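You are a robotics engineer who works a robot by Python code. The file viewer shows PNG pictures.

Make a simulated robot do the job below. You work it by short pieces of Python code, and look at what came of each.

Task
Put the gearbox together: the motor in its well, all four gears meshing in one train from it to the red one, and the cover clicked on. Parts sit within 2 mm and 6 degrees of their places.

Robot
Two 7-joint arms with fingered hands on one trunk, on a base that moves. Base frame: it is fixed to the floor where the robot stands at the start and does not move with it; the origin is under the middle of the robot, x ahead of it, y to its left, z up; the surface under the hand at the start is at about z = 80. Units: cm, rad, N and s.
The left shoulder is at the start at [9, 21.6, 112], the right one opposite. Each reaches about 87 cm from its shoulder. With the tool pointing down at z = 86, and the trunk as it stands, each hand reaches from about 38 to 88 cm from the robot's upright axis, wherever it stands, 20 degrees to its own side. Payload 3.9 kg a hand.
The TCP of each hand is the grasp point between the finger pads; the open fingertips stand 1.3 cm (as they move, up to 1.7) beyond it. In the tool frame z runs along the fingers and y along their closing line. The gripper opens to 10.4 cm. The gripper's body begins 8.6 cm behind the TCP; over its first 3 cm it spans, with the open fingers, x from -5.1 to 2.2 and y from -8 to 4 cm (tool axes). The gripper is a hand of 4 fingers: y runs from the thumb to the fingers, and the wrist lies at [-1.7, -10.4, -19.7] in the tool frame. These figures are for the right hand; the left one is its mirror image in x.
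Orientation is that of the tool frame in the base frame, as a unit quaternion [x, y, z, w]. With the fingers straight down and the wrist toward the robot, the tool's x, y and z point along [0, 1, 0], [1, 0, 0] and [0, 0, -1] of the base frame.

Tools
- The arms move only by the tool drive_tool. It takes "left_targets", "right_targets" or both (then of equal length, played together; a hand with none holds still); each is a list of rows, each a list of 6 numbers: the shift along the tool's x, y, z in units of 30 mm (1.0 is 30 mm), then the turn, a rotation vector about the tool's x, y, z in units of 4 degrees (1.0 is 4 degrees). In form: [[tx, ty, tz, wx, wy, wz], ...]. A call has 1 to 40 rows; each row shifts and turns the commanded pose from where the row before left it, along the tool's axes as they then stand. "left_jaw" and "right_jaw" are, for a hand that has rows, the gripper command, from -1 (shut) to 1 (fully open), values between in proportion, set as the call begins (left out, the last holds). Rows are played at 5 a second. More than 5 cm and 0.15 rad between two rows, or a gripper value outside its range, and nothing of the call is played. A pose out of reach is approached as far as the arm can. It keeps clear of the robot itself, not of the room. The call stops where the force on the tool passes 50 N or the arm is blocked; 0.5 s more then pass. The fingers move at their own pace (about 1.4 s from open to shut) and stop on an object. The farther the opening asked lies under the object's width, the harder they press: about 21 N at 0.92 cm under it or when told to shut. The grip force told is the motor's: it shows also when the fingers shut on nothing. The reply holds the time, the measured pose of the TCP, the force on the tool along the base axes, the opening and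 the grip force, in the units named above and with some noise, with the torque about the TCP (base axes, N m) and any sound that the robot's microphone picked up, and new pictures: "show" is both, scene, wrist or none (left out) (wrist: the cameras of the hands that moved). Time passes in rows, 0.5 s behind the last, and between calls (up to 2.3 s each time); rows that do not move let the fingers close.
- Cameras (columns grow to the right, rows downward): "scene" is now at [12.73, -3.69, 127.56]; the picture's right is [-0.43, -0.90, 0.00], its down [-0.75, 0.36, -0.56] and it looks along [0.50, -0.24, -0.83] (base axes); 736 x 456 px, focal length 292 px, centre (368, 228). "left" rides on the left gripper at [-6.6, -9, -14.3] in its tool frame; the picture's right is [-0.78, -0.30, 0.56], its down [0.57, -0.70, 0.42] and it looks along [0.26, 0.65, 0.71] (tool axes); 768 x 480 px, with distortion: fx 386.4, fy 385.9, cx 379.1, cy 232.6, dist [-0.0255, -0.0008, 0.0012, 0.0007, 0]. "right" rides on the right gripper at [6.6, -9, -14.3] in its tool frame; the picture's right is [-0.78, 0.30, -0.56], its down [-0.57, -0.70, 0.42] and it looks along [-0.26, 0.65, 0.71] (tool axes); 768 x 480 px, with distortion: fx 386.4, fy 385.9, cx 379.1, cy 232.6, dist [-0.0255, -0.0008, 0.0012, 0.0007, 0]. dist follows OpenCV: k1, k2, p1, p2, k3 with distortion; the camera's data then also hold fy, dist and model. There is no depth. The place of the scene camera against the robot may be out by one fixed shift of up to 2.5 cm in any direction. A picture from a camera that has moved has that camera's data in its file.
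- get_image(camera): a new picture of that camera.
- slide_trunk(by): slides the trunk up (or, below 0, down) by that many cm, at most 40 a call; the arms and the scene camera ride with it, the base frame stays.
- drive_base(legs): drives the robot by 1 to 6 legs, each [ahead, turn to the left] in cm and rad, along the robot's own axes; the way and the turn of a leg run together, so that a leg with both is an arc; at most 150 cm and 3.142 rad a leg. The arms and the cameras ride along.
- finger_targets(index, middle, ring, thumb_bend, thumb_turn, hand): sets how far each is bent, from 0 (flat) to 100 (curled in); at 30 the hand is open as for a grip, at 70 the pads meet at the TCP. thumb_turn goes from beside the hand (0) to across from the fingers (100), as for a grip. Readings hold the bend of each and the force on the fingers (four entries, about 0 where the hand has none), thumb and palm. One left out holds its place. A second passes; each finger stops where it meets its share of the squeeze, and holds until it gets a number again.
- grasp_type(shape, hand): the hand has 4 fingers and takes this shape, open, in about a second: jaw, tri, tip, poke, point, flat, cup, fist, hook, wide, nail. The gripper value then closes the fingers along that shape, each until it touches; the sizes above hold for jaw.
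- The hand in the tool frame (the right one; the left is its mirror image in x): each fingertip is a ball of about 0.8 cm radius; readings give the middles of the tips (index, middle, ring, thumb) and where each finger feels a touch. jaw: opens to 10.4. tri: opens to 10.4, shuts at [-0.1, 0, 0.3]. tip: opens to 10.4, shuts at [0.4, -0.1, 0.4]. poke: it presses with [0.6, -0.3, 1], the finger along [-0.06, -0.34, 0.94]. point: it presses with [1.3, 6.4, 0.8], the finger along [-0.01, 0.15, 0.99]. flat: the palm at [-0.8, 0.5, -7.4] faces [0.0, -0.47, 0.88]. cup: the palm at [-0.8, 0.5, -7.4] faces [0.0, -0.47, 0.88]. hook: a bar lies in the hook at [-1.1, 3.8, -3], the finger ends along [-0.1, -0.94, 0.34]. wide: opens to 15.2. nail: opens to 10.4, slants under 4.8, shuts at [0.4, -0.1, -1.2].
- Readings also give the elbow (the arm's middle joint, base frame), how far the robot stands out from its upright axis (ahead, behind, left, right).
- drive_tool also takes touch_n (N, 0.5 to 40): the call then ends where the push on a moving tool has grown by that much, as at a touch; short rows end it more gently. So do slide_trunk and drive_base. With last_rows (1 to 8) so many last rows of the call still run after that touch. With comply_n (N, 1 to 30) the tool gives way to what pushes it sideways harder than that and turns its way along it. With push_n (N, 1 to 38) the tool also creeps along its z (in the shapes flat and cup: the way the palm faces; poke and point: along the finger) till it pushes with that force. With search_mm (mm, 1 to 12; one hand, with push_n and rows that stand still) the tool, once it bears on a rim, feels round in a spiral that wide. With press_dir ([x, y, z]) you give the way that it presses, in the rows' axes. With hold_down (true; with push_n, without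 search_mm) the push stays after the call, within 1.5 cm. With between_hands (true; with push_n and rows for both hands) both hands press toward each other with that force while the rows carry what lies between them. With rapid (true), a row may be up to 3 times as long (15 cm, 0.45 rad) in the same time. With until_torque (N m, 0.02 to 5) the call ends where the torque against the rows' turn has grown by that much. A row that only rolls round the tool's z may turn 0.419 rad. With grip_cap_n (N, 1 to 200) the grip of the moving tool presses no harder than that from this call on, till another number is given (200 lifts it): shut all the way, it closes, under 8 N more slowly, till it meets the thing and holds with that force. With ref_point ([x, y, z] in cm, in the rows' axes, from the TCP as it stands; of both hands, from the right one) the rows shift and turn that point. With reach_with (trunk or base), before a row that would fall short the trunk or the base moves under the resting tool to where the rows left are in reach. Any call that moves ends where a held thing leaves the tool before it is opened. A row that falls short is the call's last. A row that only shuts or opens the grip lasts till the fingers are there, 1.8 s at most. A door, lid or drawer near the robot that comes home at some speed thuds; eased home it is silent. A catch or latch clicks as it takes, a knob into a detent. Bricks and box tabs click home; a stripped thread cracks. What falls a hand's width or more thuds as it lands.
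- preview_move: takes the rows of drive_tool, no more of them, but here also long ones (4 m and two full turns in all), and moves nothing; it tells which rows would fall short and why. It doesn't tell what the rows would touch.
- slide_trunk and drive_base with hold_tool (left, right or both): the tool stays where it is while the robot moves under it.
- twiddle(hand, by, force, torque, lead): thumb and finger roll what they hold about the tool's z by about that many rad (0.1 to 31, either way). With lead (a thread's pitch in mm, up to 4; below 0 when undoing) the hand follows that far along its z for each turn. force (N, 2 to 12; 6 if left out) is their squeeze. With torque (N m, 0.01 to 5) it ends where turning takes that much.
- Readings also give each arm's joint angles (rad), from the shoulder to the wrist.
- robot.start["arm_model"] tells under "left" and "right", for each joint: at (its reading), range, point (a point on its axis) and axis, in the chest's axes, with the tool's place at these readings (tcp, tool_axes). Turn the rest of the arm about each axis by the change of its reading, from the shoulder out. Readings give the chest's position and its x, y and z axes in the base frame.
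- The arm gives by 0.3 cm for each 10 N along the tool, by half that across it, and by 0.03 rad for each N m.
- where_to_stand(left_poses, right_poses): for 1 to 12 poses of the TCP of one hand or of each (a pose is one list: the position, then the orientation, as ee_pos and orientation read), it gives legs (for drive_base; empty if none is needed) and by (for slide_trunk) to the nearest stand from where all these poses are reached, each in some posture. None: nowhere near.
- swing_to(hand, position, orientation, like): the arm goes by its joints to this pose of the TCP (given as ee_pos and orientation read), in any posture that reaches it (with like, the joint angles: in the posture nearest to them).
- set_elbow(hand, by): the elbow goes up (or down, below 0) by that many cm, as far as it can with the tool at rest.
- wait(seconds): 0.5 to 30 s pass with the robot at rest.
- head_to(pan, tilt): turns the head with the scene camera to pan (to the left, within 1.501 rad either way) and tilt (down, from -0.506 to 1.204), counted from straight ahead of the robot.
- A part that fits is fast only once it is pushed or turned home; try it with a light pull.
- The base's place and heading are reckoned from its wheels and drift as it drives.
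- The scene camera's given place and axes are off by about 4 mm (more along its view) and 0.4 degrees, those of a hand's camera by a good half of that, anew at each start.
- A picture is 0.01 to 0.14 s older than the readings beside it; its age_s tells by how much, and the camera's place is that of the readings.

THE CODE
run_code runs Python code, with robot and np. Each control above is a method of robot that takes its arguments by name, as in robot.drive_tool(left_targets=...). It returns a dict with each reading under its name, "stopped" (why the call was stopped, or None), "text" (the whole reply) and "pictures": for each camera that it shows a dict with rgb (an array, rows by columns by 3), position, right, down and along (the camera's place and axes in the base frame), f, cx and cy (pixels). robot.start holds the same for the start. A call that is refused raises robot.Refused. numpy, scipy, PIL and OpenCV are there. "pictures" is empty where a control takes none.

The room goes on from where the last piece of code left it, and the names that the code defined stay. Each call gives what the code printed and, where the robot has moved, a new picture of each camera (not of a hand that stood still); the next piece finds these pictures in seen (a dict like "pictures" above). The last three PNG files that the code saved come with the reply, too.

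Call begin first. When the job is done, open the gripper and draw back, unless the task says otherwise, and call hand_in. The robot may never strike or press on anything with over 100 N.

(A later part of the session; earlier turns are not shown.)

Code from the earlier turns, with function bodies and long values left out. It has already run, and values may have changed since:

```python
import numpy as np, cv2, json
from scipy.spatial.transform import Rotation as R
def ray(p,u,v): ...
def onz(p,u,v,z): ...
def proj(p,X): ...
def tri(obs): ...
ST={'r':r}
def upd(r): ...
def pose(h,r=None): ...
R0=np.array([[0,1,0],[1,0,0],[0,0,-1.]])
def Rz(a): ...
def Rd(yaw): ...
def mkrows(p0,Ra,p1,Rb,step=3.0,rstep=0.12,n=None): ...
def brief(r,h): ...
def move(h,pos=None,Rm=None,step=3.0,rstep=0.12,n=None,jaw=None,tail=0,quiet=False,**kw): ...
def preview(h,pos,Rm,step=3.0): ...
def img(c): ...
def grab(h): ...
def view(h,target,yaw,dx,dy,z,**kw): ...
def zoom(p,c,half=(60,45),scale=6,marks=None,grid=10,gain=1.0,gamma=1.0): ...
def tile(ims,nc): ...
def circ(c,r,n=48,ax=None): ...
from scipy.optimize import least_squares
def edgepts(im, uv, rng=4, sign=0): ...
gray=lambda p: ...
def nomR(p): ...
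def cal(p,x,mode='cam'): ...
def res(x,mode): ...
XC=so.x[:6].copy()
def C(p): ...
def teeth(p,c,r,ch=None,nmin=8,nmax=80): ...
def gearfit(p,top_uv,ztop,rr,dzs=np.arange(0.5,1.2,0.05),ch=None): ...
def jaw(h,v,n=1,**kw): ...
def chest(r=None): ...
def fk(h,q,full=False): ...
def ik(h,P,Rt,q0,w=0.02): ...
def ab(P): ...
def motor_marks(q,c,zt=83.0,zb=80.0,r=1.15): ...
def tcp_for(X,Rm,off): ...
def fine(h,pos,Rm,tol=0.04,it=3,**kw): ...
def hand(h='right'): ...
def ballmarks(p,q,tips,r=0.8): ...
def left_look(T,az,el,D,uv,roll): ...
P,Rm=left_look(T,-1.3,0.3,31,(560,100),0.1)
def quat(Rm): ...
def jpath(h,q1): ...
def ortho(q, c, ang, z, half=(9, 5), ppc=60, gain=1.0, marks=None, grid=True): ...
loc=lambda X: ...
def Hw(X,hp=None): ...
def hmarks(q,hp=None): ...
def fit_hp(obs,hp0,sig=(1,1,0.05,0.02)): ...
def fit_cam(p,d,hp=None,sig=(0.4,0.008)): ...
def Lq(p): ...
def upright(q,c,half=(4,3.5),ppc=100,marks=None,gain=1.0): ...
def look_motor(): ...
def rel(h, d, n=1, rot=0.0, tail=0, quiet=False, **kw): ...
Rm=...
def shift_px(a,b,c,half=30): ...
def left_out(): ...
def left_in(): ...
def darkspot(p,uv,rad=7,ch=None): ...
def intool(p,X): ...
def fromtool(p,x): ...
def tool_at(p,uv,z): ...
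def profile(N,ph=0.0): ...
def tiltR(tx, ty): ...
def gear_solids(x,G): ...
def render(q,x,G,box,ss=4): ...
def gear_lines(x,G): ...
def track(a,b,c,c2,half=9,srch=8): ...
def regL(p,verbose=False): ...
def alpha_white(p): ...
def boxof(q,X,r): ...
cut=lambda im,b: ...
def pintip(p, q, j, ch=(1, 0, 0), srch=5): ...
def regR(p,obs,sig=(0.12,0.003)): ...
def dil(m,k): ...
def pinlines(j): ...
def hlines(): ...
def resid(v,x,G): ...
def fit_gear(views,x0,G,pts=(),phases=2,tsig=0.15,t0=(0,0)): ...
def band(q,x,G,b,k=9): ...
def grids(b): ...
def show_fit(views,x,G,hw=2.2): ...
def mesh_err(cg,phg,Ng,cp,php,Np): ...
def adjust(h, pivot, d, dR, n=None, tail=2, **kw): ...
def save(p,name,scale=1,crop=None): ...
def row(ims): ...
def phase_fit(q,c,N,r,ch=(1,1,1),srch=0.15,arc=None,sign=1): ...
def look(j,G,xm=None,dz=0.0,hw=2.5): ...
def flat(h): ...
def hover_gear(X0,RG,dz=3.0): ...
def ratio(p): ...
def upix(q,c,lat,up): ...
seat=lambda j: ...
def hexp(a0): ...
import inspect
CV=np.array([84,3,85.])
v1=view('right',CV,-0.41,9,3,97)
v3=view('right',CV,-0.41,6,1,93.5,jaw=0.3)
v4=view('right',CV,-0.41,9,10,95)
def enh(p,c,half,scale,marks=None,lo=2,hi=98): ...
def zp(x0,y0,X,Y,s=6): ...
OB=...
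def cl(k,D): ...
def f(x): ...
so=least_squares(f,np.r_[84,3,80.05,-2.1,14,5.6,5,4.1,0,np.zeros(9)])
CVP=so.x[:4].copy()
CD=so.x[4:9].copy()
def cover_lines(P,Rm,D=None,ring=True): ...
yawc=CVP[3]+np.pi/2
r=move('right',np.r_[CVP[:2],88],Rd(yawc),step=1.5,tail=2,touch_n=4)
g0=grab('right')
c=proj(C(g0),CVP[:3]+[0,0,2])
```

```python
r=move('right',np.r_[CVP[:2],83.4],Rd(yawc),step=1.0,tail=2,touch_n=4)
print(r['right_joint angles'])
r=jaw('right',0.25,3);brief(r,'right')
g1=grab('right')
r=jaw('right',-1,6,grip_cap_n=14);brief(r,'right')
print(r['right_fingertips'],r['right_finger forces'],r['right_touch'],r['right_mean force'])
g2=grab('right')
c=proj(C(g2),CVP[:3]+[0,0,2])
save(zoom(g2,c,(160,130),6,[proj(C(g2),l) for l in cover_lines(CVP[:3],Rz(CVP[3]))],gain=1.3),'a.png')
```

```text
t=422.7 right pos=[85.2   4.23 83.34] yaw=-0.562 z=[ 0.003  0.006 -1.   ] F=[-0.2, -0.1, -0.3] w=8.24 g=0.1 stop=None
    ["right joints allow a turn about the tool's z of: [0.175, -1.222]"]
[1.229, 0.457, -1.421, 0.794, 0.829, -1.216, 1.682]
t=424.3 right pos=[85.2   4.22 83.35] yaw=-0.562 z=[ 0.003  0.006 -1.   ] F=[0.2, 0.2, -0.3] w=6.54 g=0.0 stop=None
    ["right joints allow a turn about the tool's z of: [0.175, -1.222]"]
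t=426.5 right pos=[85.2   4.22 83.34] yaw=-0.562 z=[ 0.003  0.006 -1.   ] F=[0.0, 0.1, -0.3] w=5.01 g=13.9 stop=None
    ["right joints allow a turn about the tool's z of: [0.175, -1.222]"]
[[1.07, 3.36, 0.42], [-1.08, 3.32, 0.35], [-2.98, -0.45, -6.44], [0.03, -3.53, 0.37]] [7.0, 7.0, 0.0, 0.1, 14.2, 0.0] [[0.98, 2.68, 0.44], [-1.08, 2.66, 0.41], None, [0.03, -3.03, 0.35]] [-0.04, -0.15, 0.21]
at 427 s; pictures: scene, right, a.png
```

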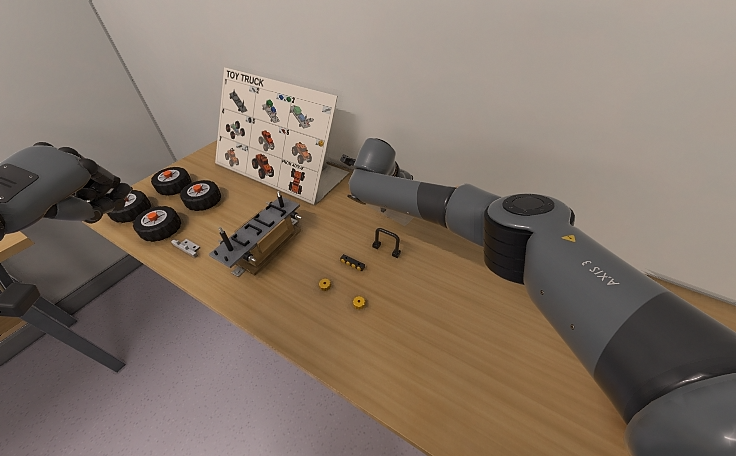

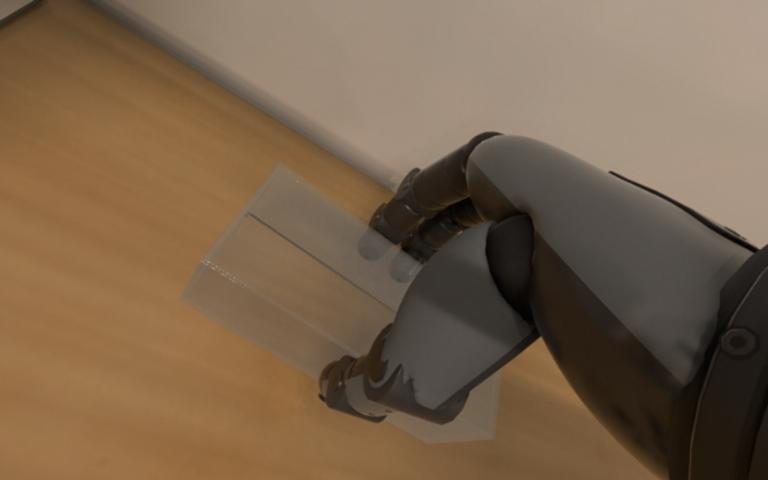

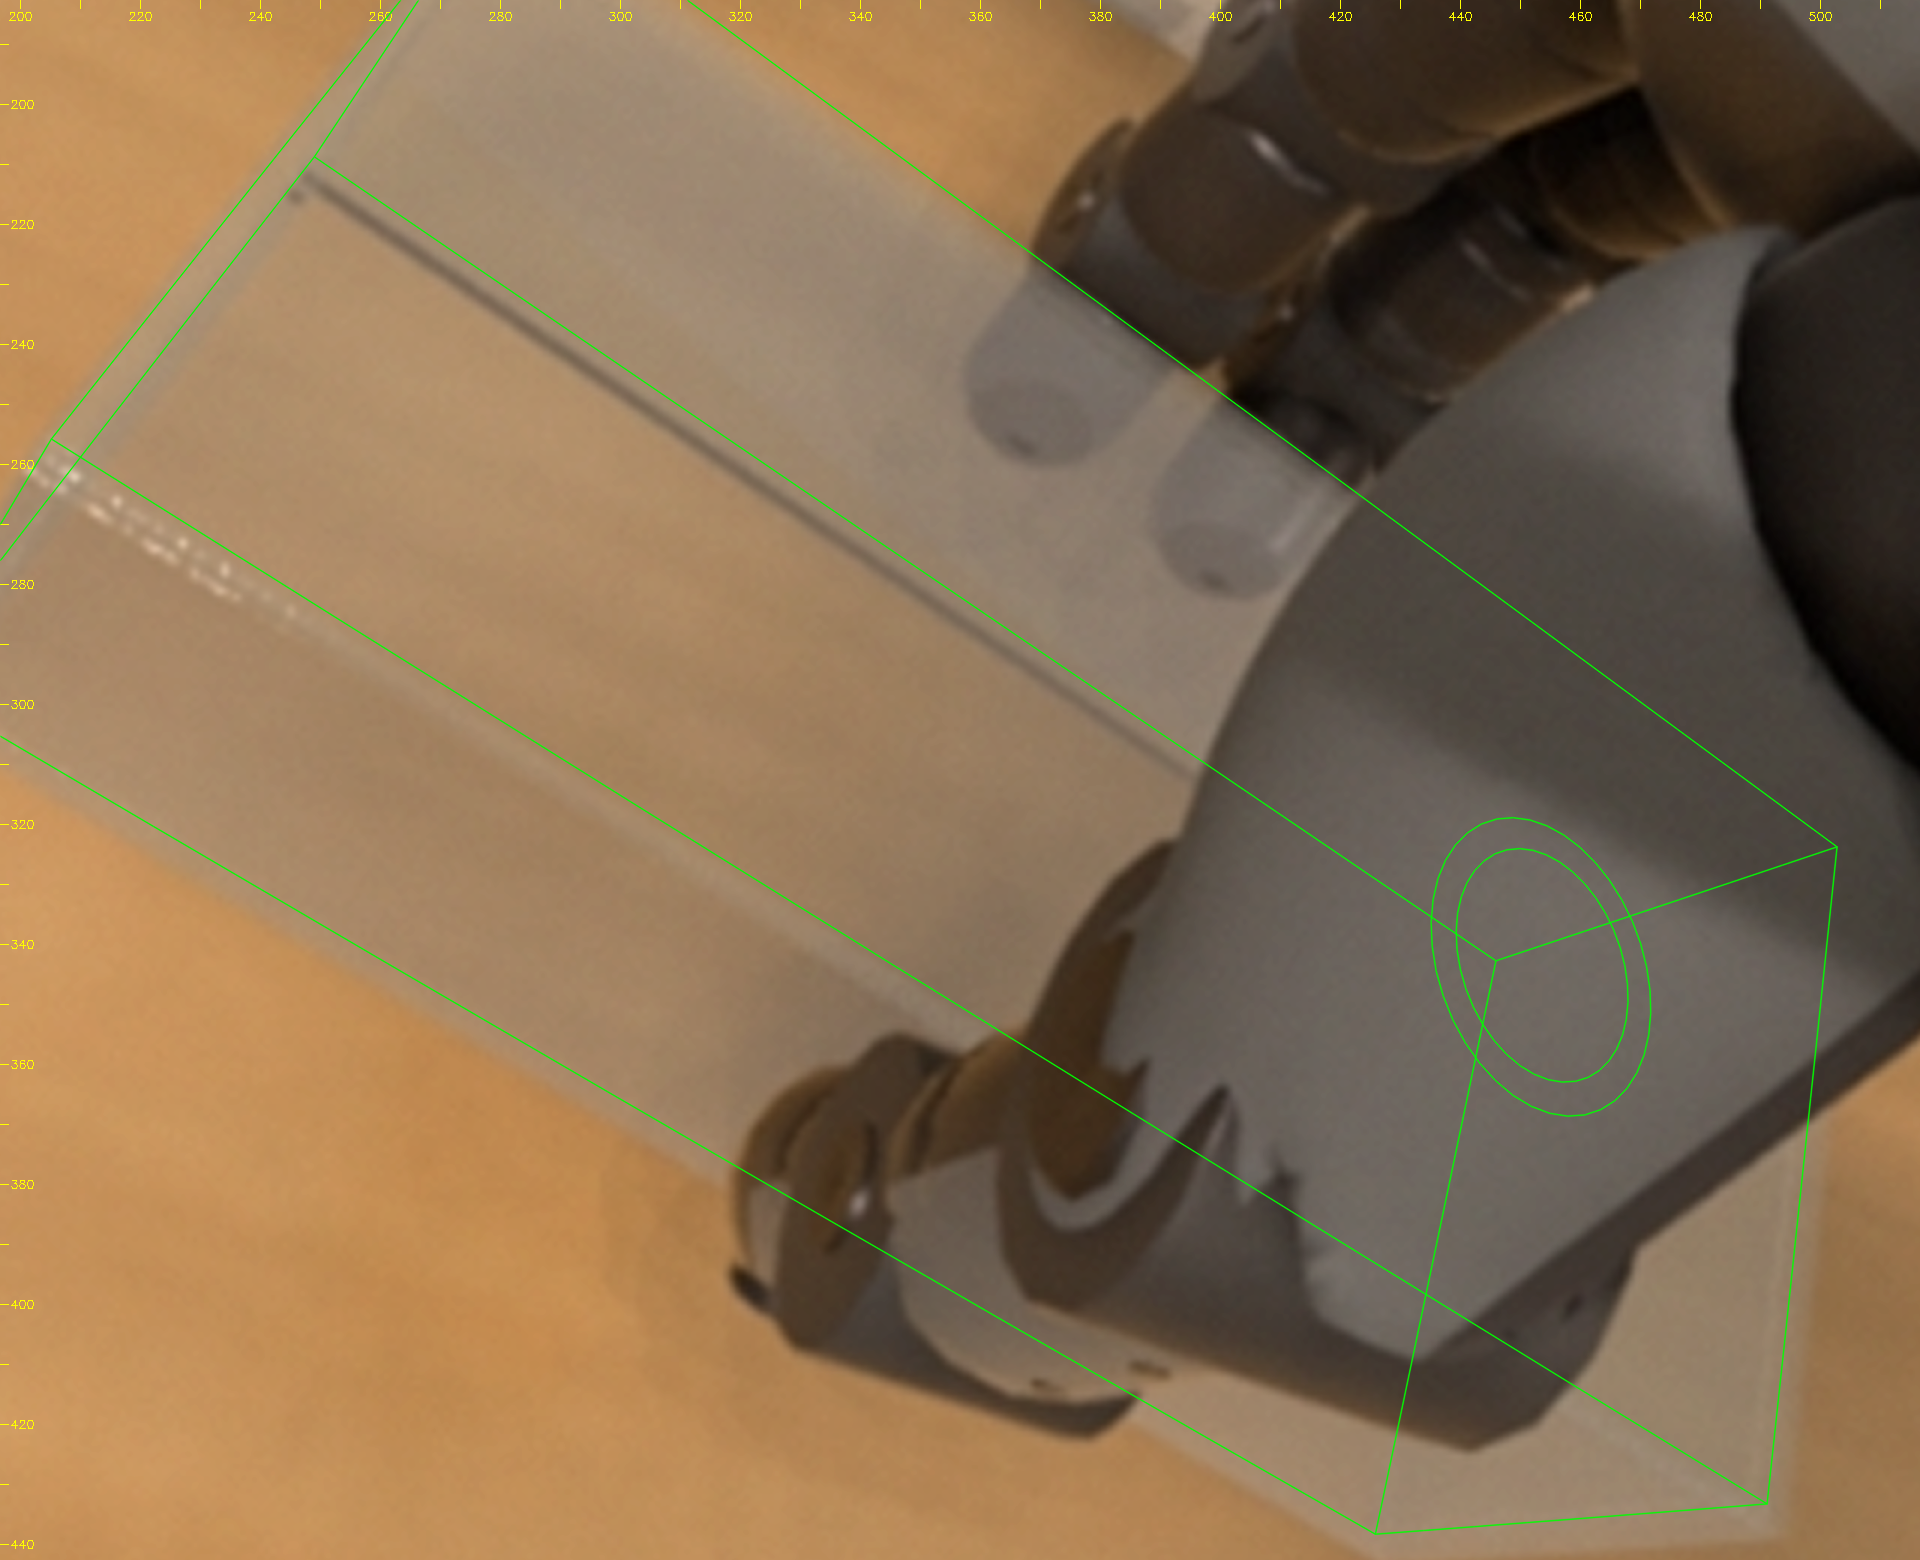

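```python
r=rel('right',[0,0,3],n=4,tail=1)
g3=grab('right')
r=rel('right',[-2,0,12],n=8,tail=2)
g4=grab('right')
print(r['right_fingertips'],r['right_finger forces'],r['right_touch'],r['right_mean force'])
save(enh(g3,(340,300),(180,160),5),'a.png')
save(enh(g4,(340,300),(180,160),5),'b.png')
```

```text
t=427.8 right pos=[85.23  4.25 86.32] yaw=-0.562 z=[ 0.003  0.006 -1.   ] F=[1.4, 0.8, -0.1] w=5.01 g=13.5 stop=None
    ["right joints allow a turn about the tool's z of: [0.175, -1.571]"]
t=429.9 right pos=[83.42  4.2  98.23] yaw=-0.562 z=[ 0.003  0.006 -1.   ] F=[0.3, -0.5, -1.5] w=5.01 g=14.1 stop=None
    ["right joints allow a turn about the tool's z of: [0.524, -1.92]"]
[[1.07, 3.36, 0.42], [-1.08, 3.32, 0.35], [-2.98, -0.45, -6.44], [0.03, -3.53, 0.37]] [7.0, 7.1, 0.0, 0.1, 14.1, 0.0] [[1.03, 2.66, 0.37], [-1.13, 2.67, 0.43], None, [0.06, -3.01, 0.3]] [-0.17, 0.22, 0.04]
at 430 s; pictures: scene, right, a.png, b.png
```

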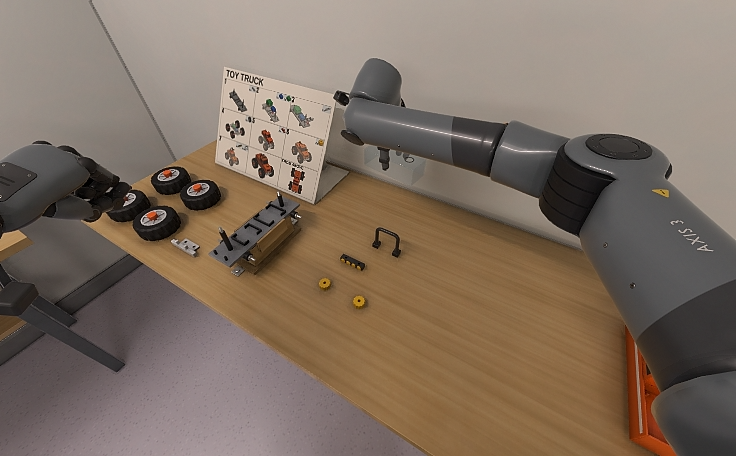

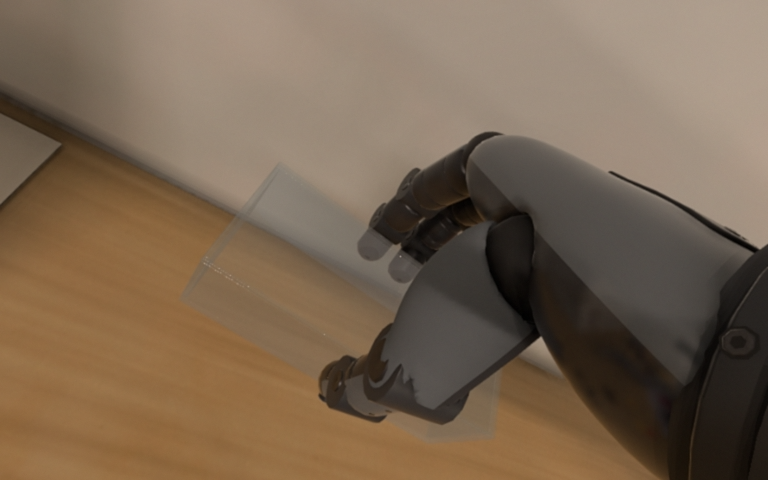

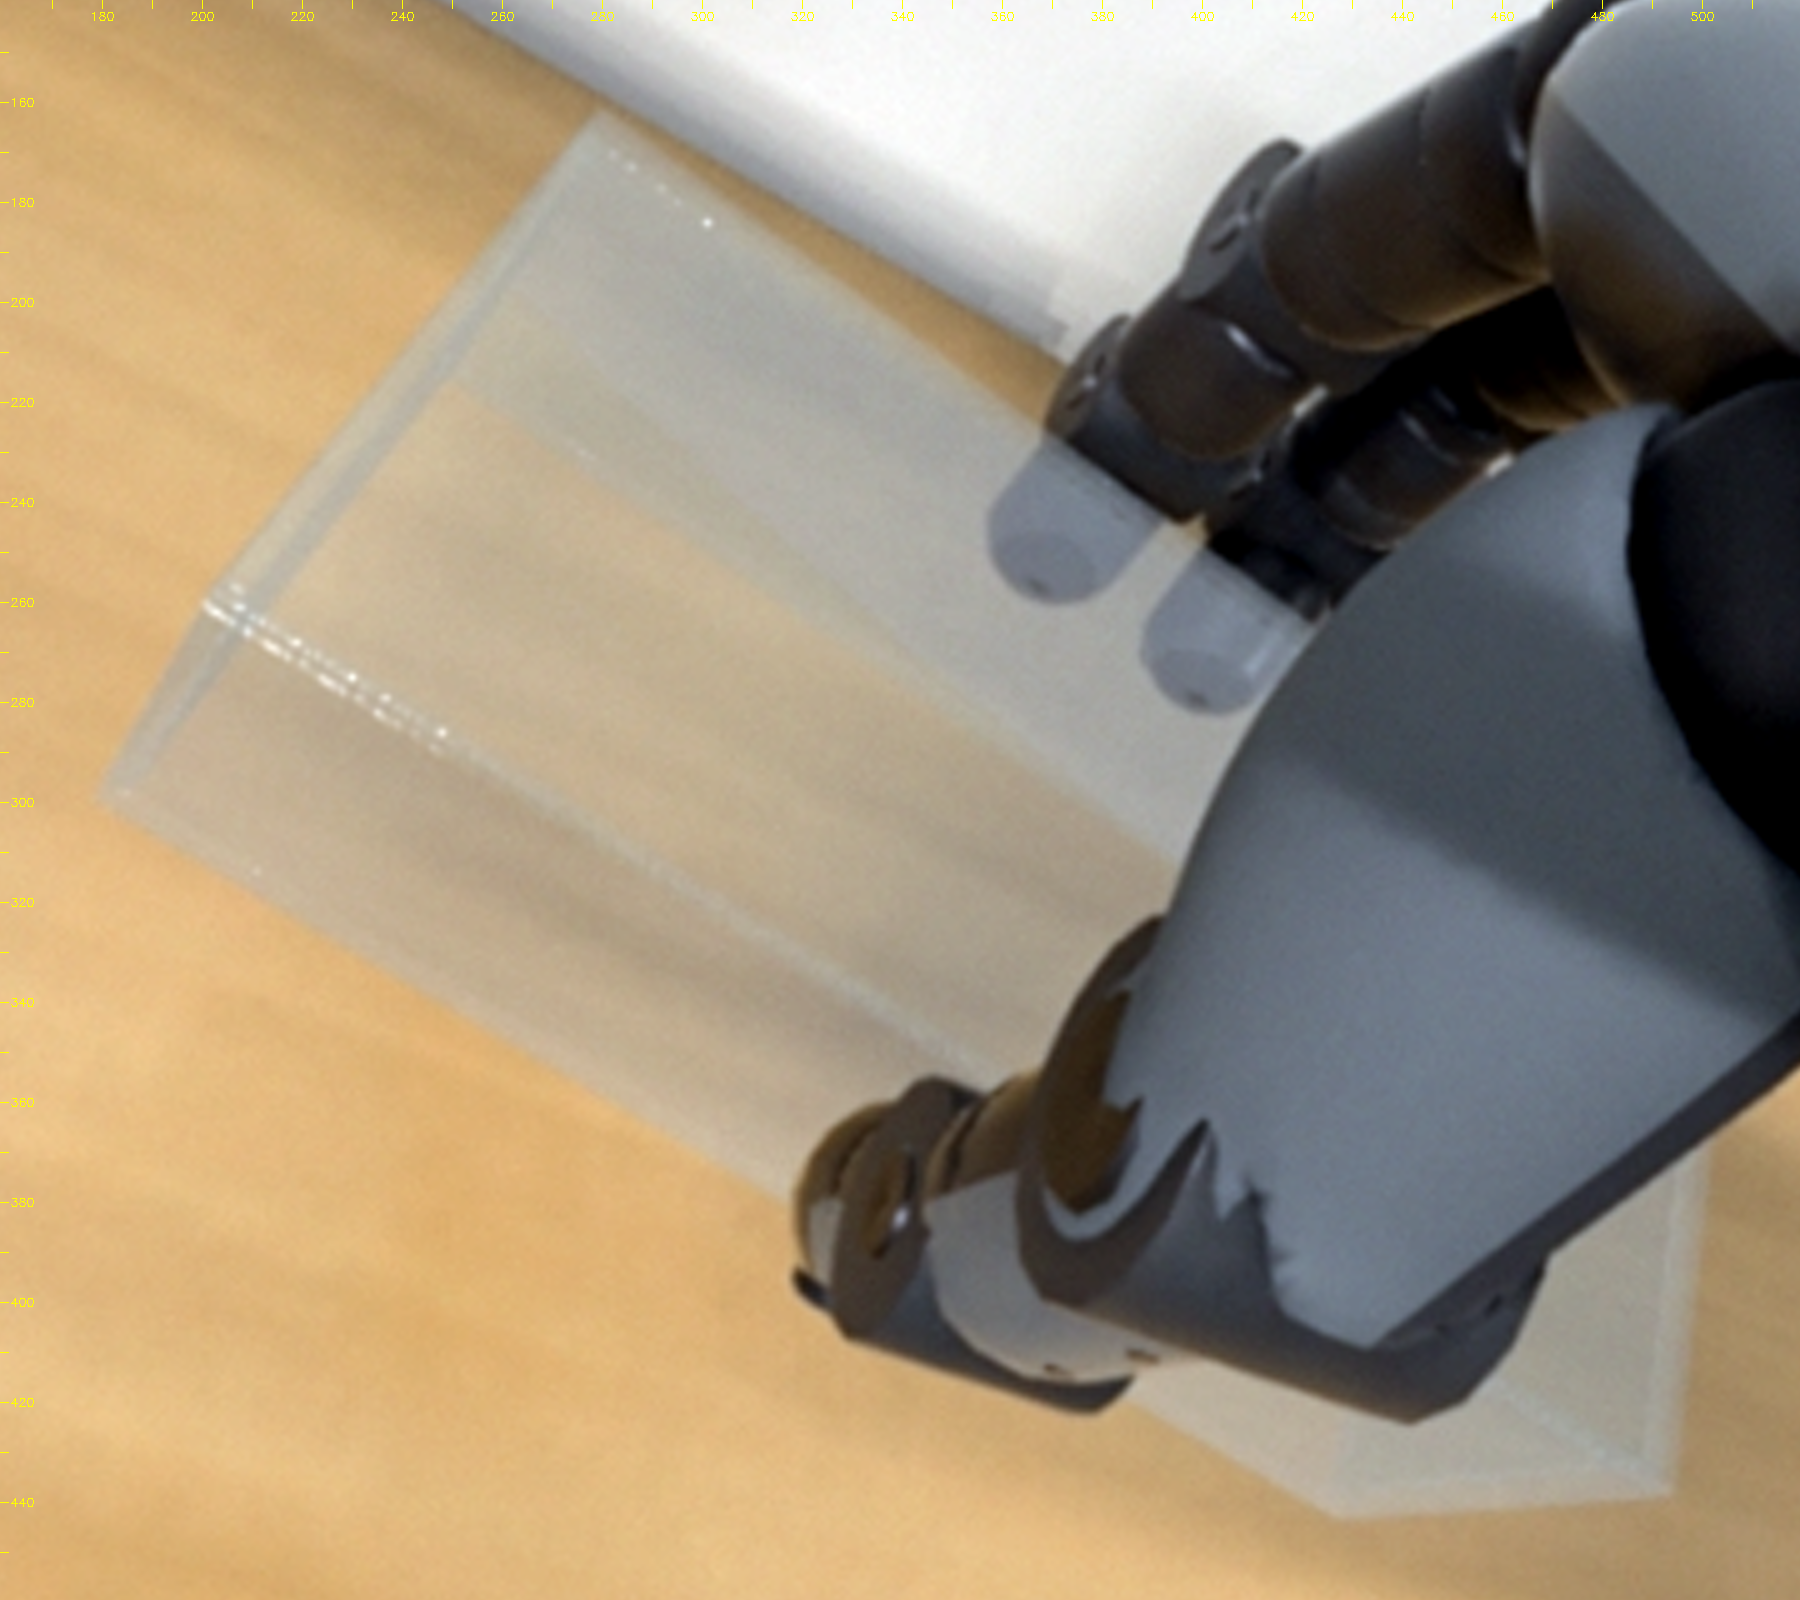

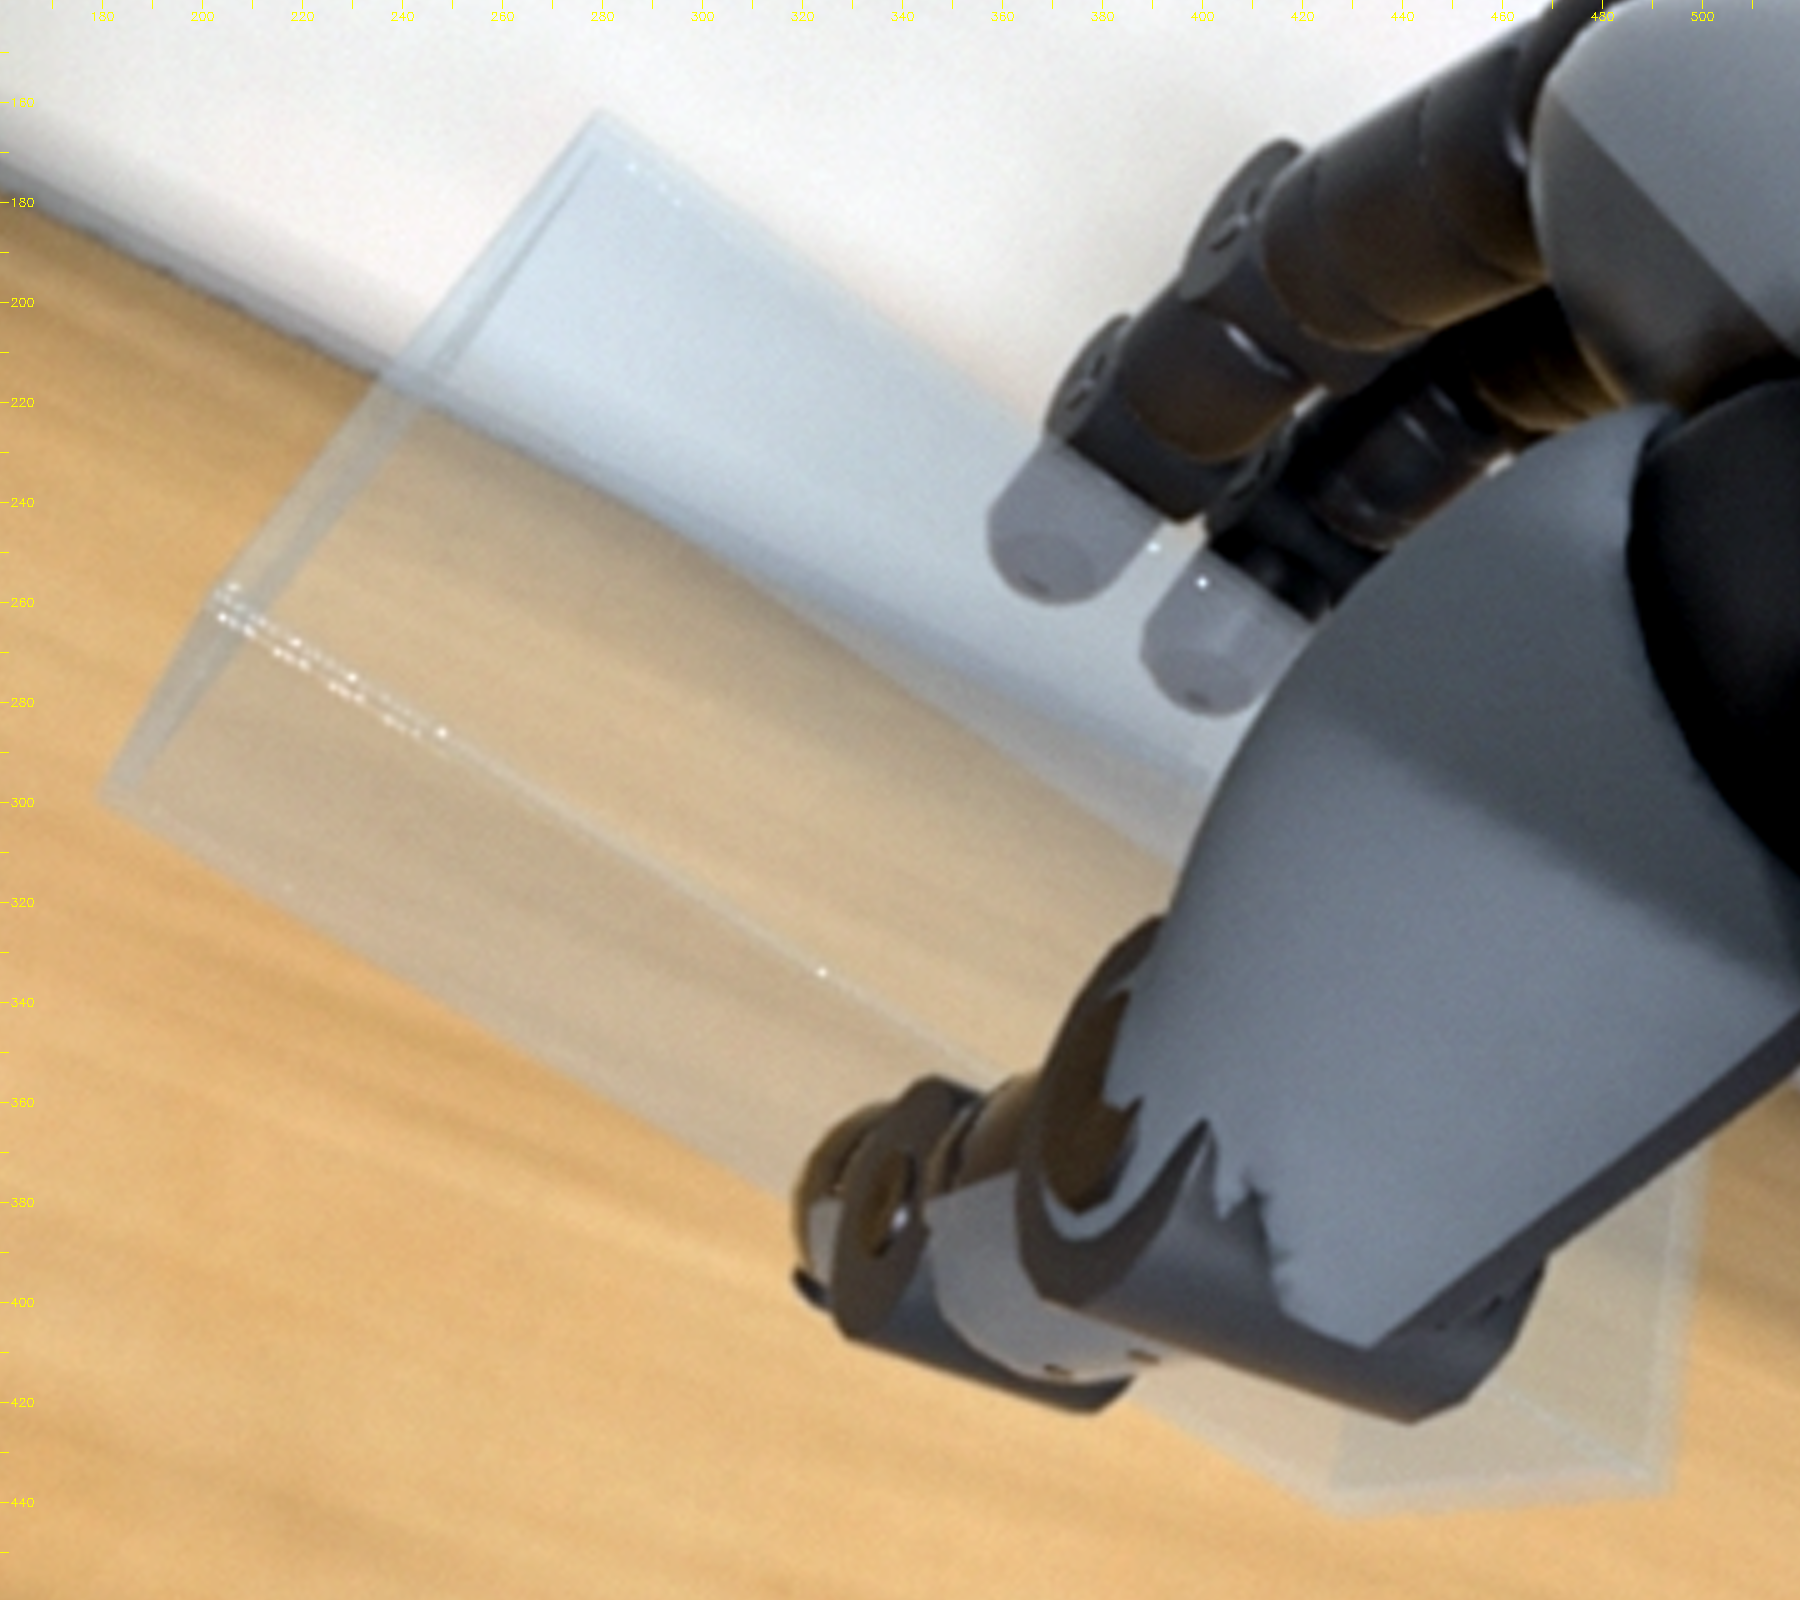

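```python
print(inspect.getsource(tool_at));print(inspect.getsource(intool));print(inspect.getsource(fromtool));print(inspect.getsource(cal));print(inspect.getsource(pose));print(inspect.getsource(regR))
z5=lambda X,Y:zp(160,140,X,Y,5)
obs={(-1,1,1):z5(599,107),(-1,-1,1):z5(204,600),(-1,-1,0):z5(95,800),(1,-1,0):z5(1338,1521),(1,-1,1):z5(1672,1496)}
def fit_cover(obsl,P0,R0,sig=(0.3,0.03),D=None):
    D=CD if D is None else D
    def f(x):
        P=P0+x[:3];Rm=R.from_rotvec(x[3:6]).as_matrix()@R0
        return np.concatenate([proj(q,P+Rm@cl(k,D))-uv for q,d in obsl for k,uv in d.items()]+[x[:3]/sig[0]*0.4,x[3:]/sig[1]*0.4])
    so=least_squares(f,np.zeros(6));print('cover fit',so.x,so.fun[:-6].round(1))
    return P0+so.x[:3],R.from_rotvec(so.x[3:6]).as_matrix()@R0
tp,tR=tool_at(g4)
R0=tR@np.array([[-1,0,0],[0,1,0],[0,0,-1.]]);P0=tp+tR@np.array([0,-0.18,3.3])
P,Rm=fit_cover([(C(g4),obs)],P0,R0)
CT=(tR.T@(P-tp),tR.T@Rm);print(CT)
save(enh(g4,(340,300),(180,160),5,[proj(C(g4),l) for l in cover_lines(P,Rm)]),'a.png')
r=move('right',[62,0,103],Rd(0.0),step=2.0,rstep=0.06)
r=upd(robot.drive_base(legs=[[-6,0],[0,-1.12]]))
print(r['stopped'],r['robot x, y, heading'],r['right_ee_pos'],r['left_ee_pos'],r['right_grasp_force'])
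r=upd(robot.head_to(pan=-0.148,tilt=0.949))
```

```text
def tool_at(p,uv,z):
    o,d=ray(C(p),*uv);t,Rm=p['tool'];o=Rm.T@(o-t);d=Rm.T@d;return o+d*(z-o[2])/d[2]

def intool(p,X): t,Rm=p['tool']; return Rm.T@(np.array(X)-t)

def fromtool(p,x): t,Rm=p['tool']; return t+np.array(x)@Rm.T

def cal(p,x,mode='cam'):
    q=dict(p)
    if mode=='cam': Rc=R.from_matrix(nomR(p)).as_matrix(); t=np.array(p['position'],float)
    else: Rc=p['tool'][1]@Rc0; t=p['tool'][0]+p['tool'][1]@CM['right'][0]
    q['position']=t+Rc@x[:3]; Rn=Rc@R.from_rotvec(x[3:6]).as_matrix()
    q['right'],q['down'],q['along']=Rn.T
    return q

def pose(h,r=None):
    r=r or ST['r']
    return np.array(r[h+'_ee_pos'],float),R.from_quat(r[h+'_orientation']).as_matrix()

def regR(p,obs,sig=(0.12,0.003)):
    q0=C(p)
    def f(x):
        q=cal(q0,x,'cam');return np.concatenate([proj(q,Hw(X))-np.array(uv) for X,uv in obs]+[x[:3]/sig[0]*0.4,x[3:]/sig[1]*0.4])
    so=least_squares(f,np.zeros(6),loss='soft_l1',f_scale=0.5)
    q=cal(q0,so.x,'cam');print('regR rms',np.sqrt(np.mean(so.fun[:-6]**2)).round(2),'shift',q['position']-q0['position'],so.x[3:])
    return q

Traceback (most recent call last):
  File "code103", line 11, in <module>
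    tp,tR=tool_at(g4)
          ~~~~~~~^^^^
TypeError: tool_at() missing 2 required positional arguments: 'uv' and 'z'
at 430 s; pictures: none, as the robot has not moved
```

```python
tp,tR=g4['tool']
R0=tR@np.array([[-1,0,0],[0,1,0],[0,0,-1.]]);P0=tp+tR@np.array([0,-0.18,3.3])
P,Rm=fit_cover([(C(g4),obs)],P0,R0)
CT=(tR.T@(P-tp),tR.T@Rm);print(CT)
save(enh(g4,(340,300),(180,160),5,[proj(C(g4),l) for l in cover_lines(P,Rm)]),'a.png')
r=move('right',[62,0,103],Rd(0.0),step=2.0,rstep=0.06)
r=upd(robot.drive_base(legs=[[-6,0],[0,-1.12]]))
print(r['stopped'],r['robot x, y, heading'],r['right_ee_pos'],r['left_ee_pos'],r['right_grasp_force'])
r=upd(robot.head_to(pan=-0.148,tilt=0.949))
```

```text
cover fit [-0.016 -0.025  0.187 -0.015  0.002  0.002] [-0.1  0.4  0.3 -0.3 -0.4 -0.   0.4 -0.6 -0.1  0.5]
(array([-0.029, -0.18 ,  3.113]), array([[-1.   ,  0.002,  0.014],
       [ 0.002,  1.   , -0.006],
       [-0.014, -0.006, -1.   ]]))
t=442.1 right pos=[ 65.01   0.46 104.26] yaw=-0.558 z=[0.226 0.391 0.892] F=[0.1, -0.2, -0.2] w=5.02 g=13.9 stop=stopped in row 7 (right hand): the arm was blocked (hand on something outside); the commanded pose is now the measured one
    ["right joints allow a turn about the tool's z of: [1.571, -1.396]", 'the right wrist leant on something, up to 55 N', 'hardest press of base, trunk or arm so far: 52 N', 'stops so far: 1', 'stopped in row 7 (right hand): the arm was blocked (hand on something outside); the commanded pose is now the measured one']
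None [0.05, 0.34, -0.81] [25.4, -53.77, 104.21] [57.4, -21.34, 110.15] 13.4
at 454 s; hardest press of base, trunk or arm so far: 52 N; pictures: scene, right, left, a.png
```

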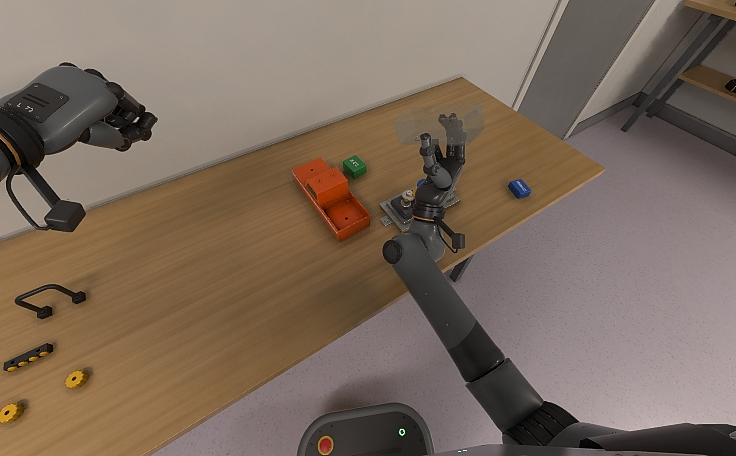

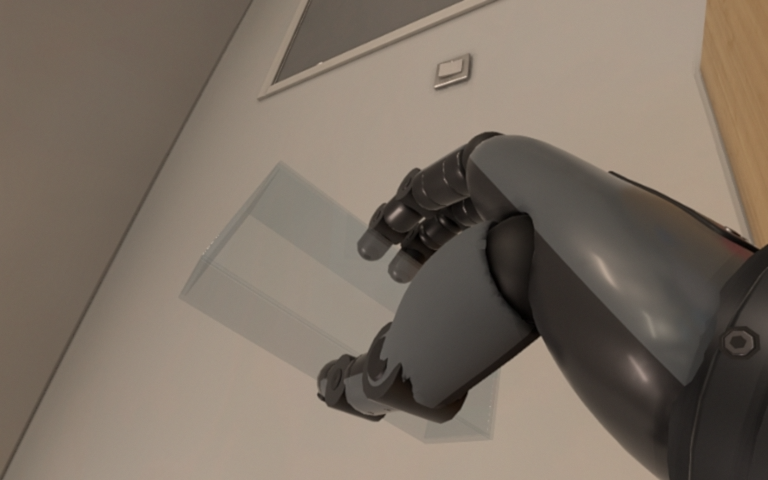

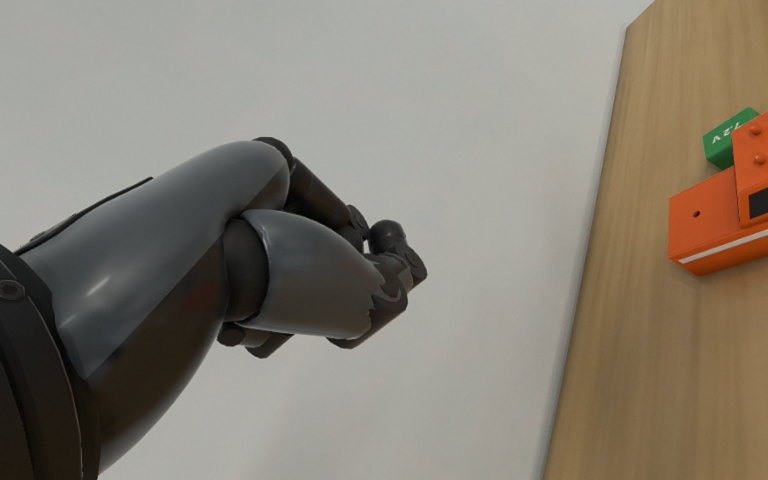

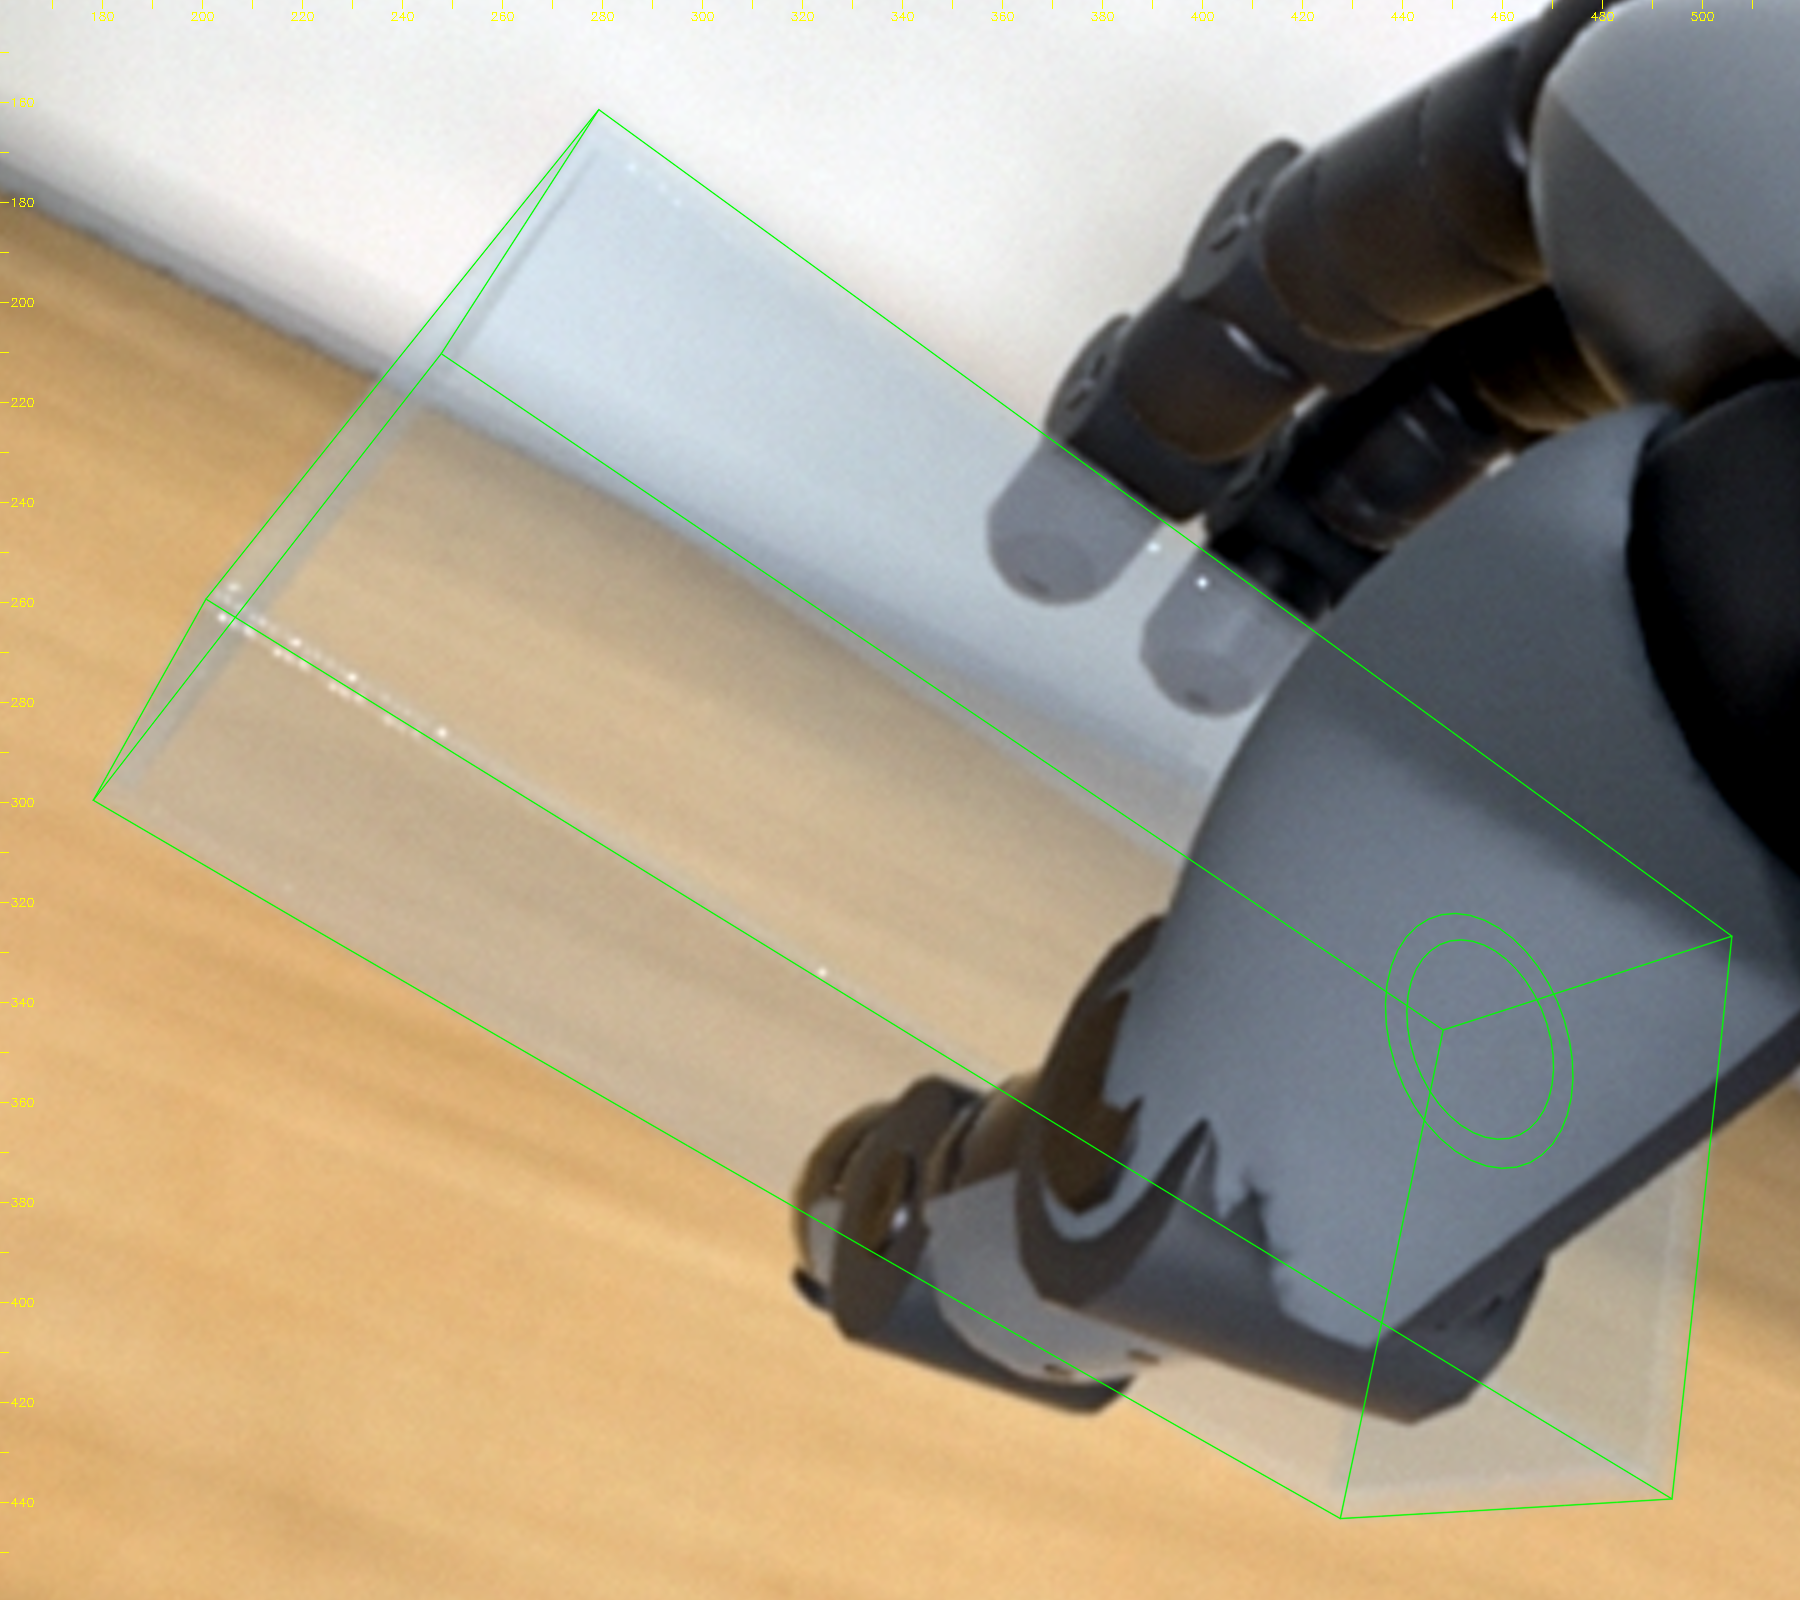

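```python
print(R0)
print(ST['r']['text'])
p,Ra=pose('right')
print('wrist',p+Ra@np.array([-1.7,-10.4,-19.7]),'cam',p+Ra@np.array([6.6,-9,-14.3]))
print(Ra)
s=grab('scene') if False else img('scene')
save(zoom(s,(400,220),(130,90),7,gain=1.2),'a.png')
save(zoom(s,(70,350),(90,90),6,gain=1.2),'b.png')
```

```text
[[-0.533  0.846 -0.003]
 [-0.846 -0.533 -0.006]
 [-0.007 -0.001  1.   ]]
time_s: 454.4
left_ee_pos: [57.4, -21.33, 110.14]
left_orientation: [0.928, 0.116, 0.23, 0.268]
left_wrist_force: [-0.7, -0.4, -0.1]
left_ft_torque: [0.0, 0.01, -0.01]
left_gripper_width: 0.0
left_grasp_force: 0.1
left_shape: fist
left_bend: [100.0, 100.0, 100.0, 84.0, 83.0]
left_finger forces: [0.0, 0.0, 0.1, 0.0, 0.1, 0.0]
left_fingertips: [[-0.81, -0.52, -5.57], [1.03, -0.62, -5.56], [2.99, -0.99, -6.11], [-2.07, 1.7, -1.78]]
left_joint angles: [0.473, 2.133, -0.752, 2.251, -0.749, -0.243, 2.288]
left_elbow: [39.62, 27.51, 132.14]
right_ee_pos: [25.38, -53.76, 104.24]
right_orientation: [0.233, -0.002, 0.971, 0.049]
right_wrist_force: [0.4, -0.3, -0.2]
right_ft_torque: [0.0, 0.02, 0.01]
right_gripper_width: 5.01
right_grasp_force: 14.0
right_shape: tri
right_bend: [51.0, 51.0, 100.0, 50.0, 100.0]
right_finger forces: [7.2, 6.8, 0.1, 0.0, 14.1, 0.0]
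right_fingertips: [[1.02, 3.32, 0.43], [-1.07, 3.22, 0.45], [-3.05, -0.35, -6.51], [0.01, -3.62, 0.3]]
right_touch: [[1.08, 2.79, 0.47], [-1.11, 2.69, 0.39], -, [0.03, -3.01, 0.28]]
right_joint angles: [0.01, 0.08, -0.365, 1.679, 0.654, 0.93, 1.524]
right_elbow: [-10.11, -23.28, 89.17]
trunk travel left (down, up): [-63.2, 30.8]
robot x, y, heading: [0.05, 0.34, -0.812]
stands out: [61.3, 23.7, 55.3, 29.6]
chest position: [-0.11, 0.07, 117.93]
chest axes: [[0.6912, -0.7226, -0.0002], [0.7226, 0.6912, 0.0], [0.0001, -0.0001, 1.0]]
head pan, tilt: [-0.15, 0.948]
hardest press of base, trunk or arm so far: 52 N
stops so far: 1
wrist [ 18.973 -43.044  85.713] cam [ 13.923 -43.799  94.312]
[[-0.887 -0.096  0.453]
 [ 0.094 -0.995 -0.027]
 [ 0.453  0.019  0.891]]
at 454 s; hardest press of base, trunk or arm so far: 52 N; pictures: a.png, b.png
```

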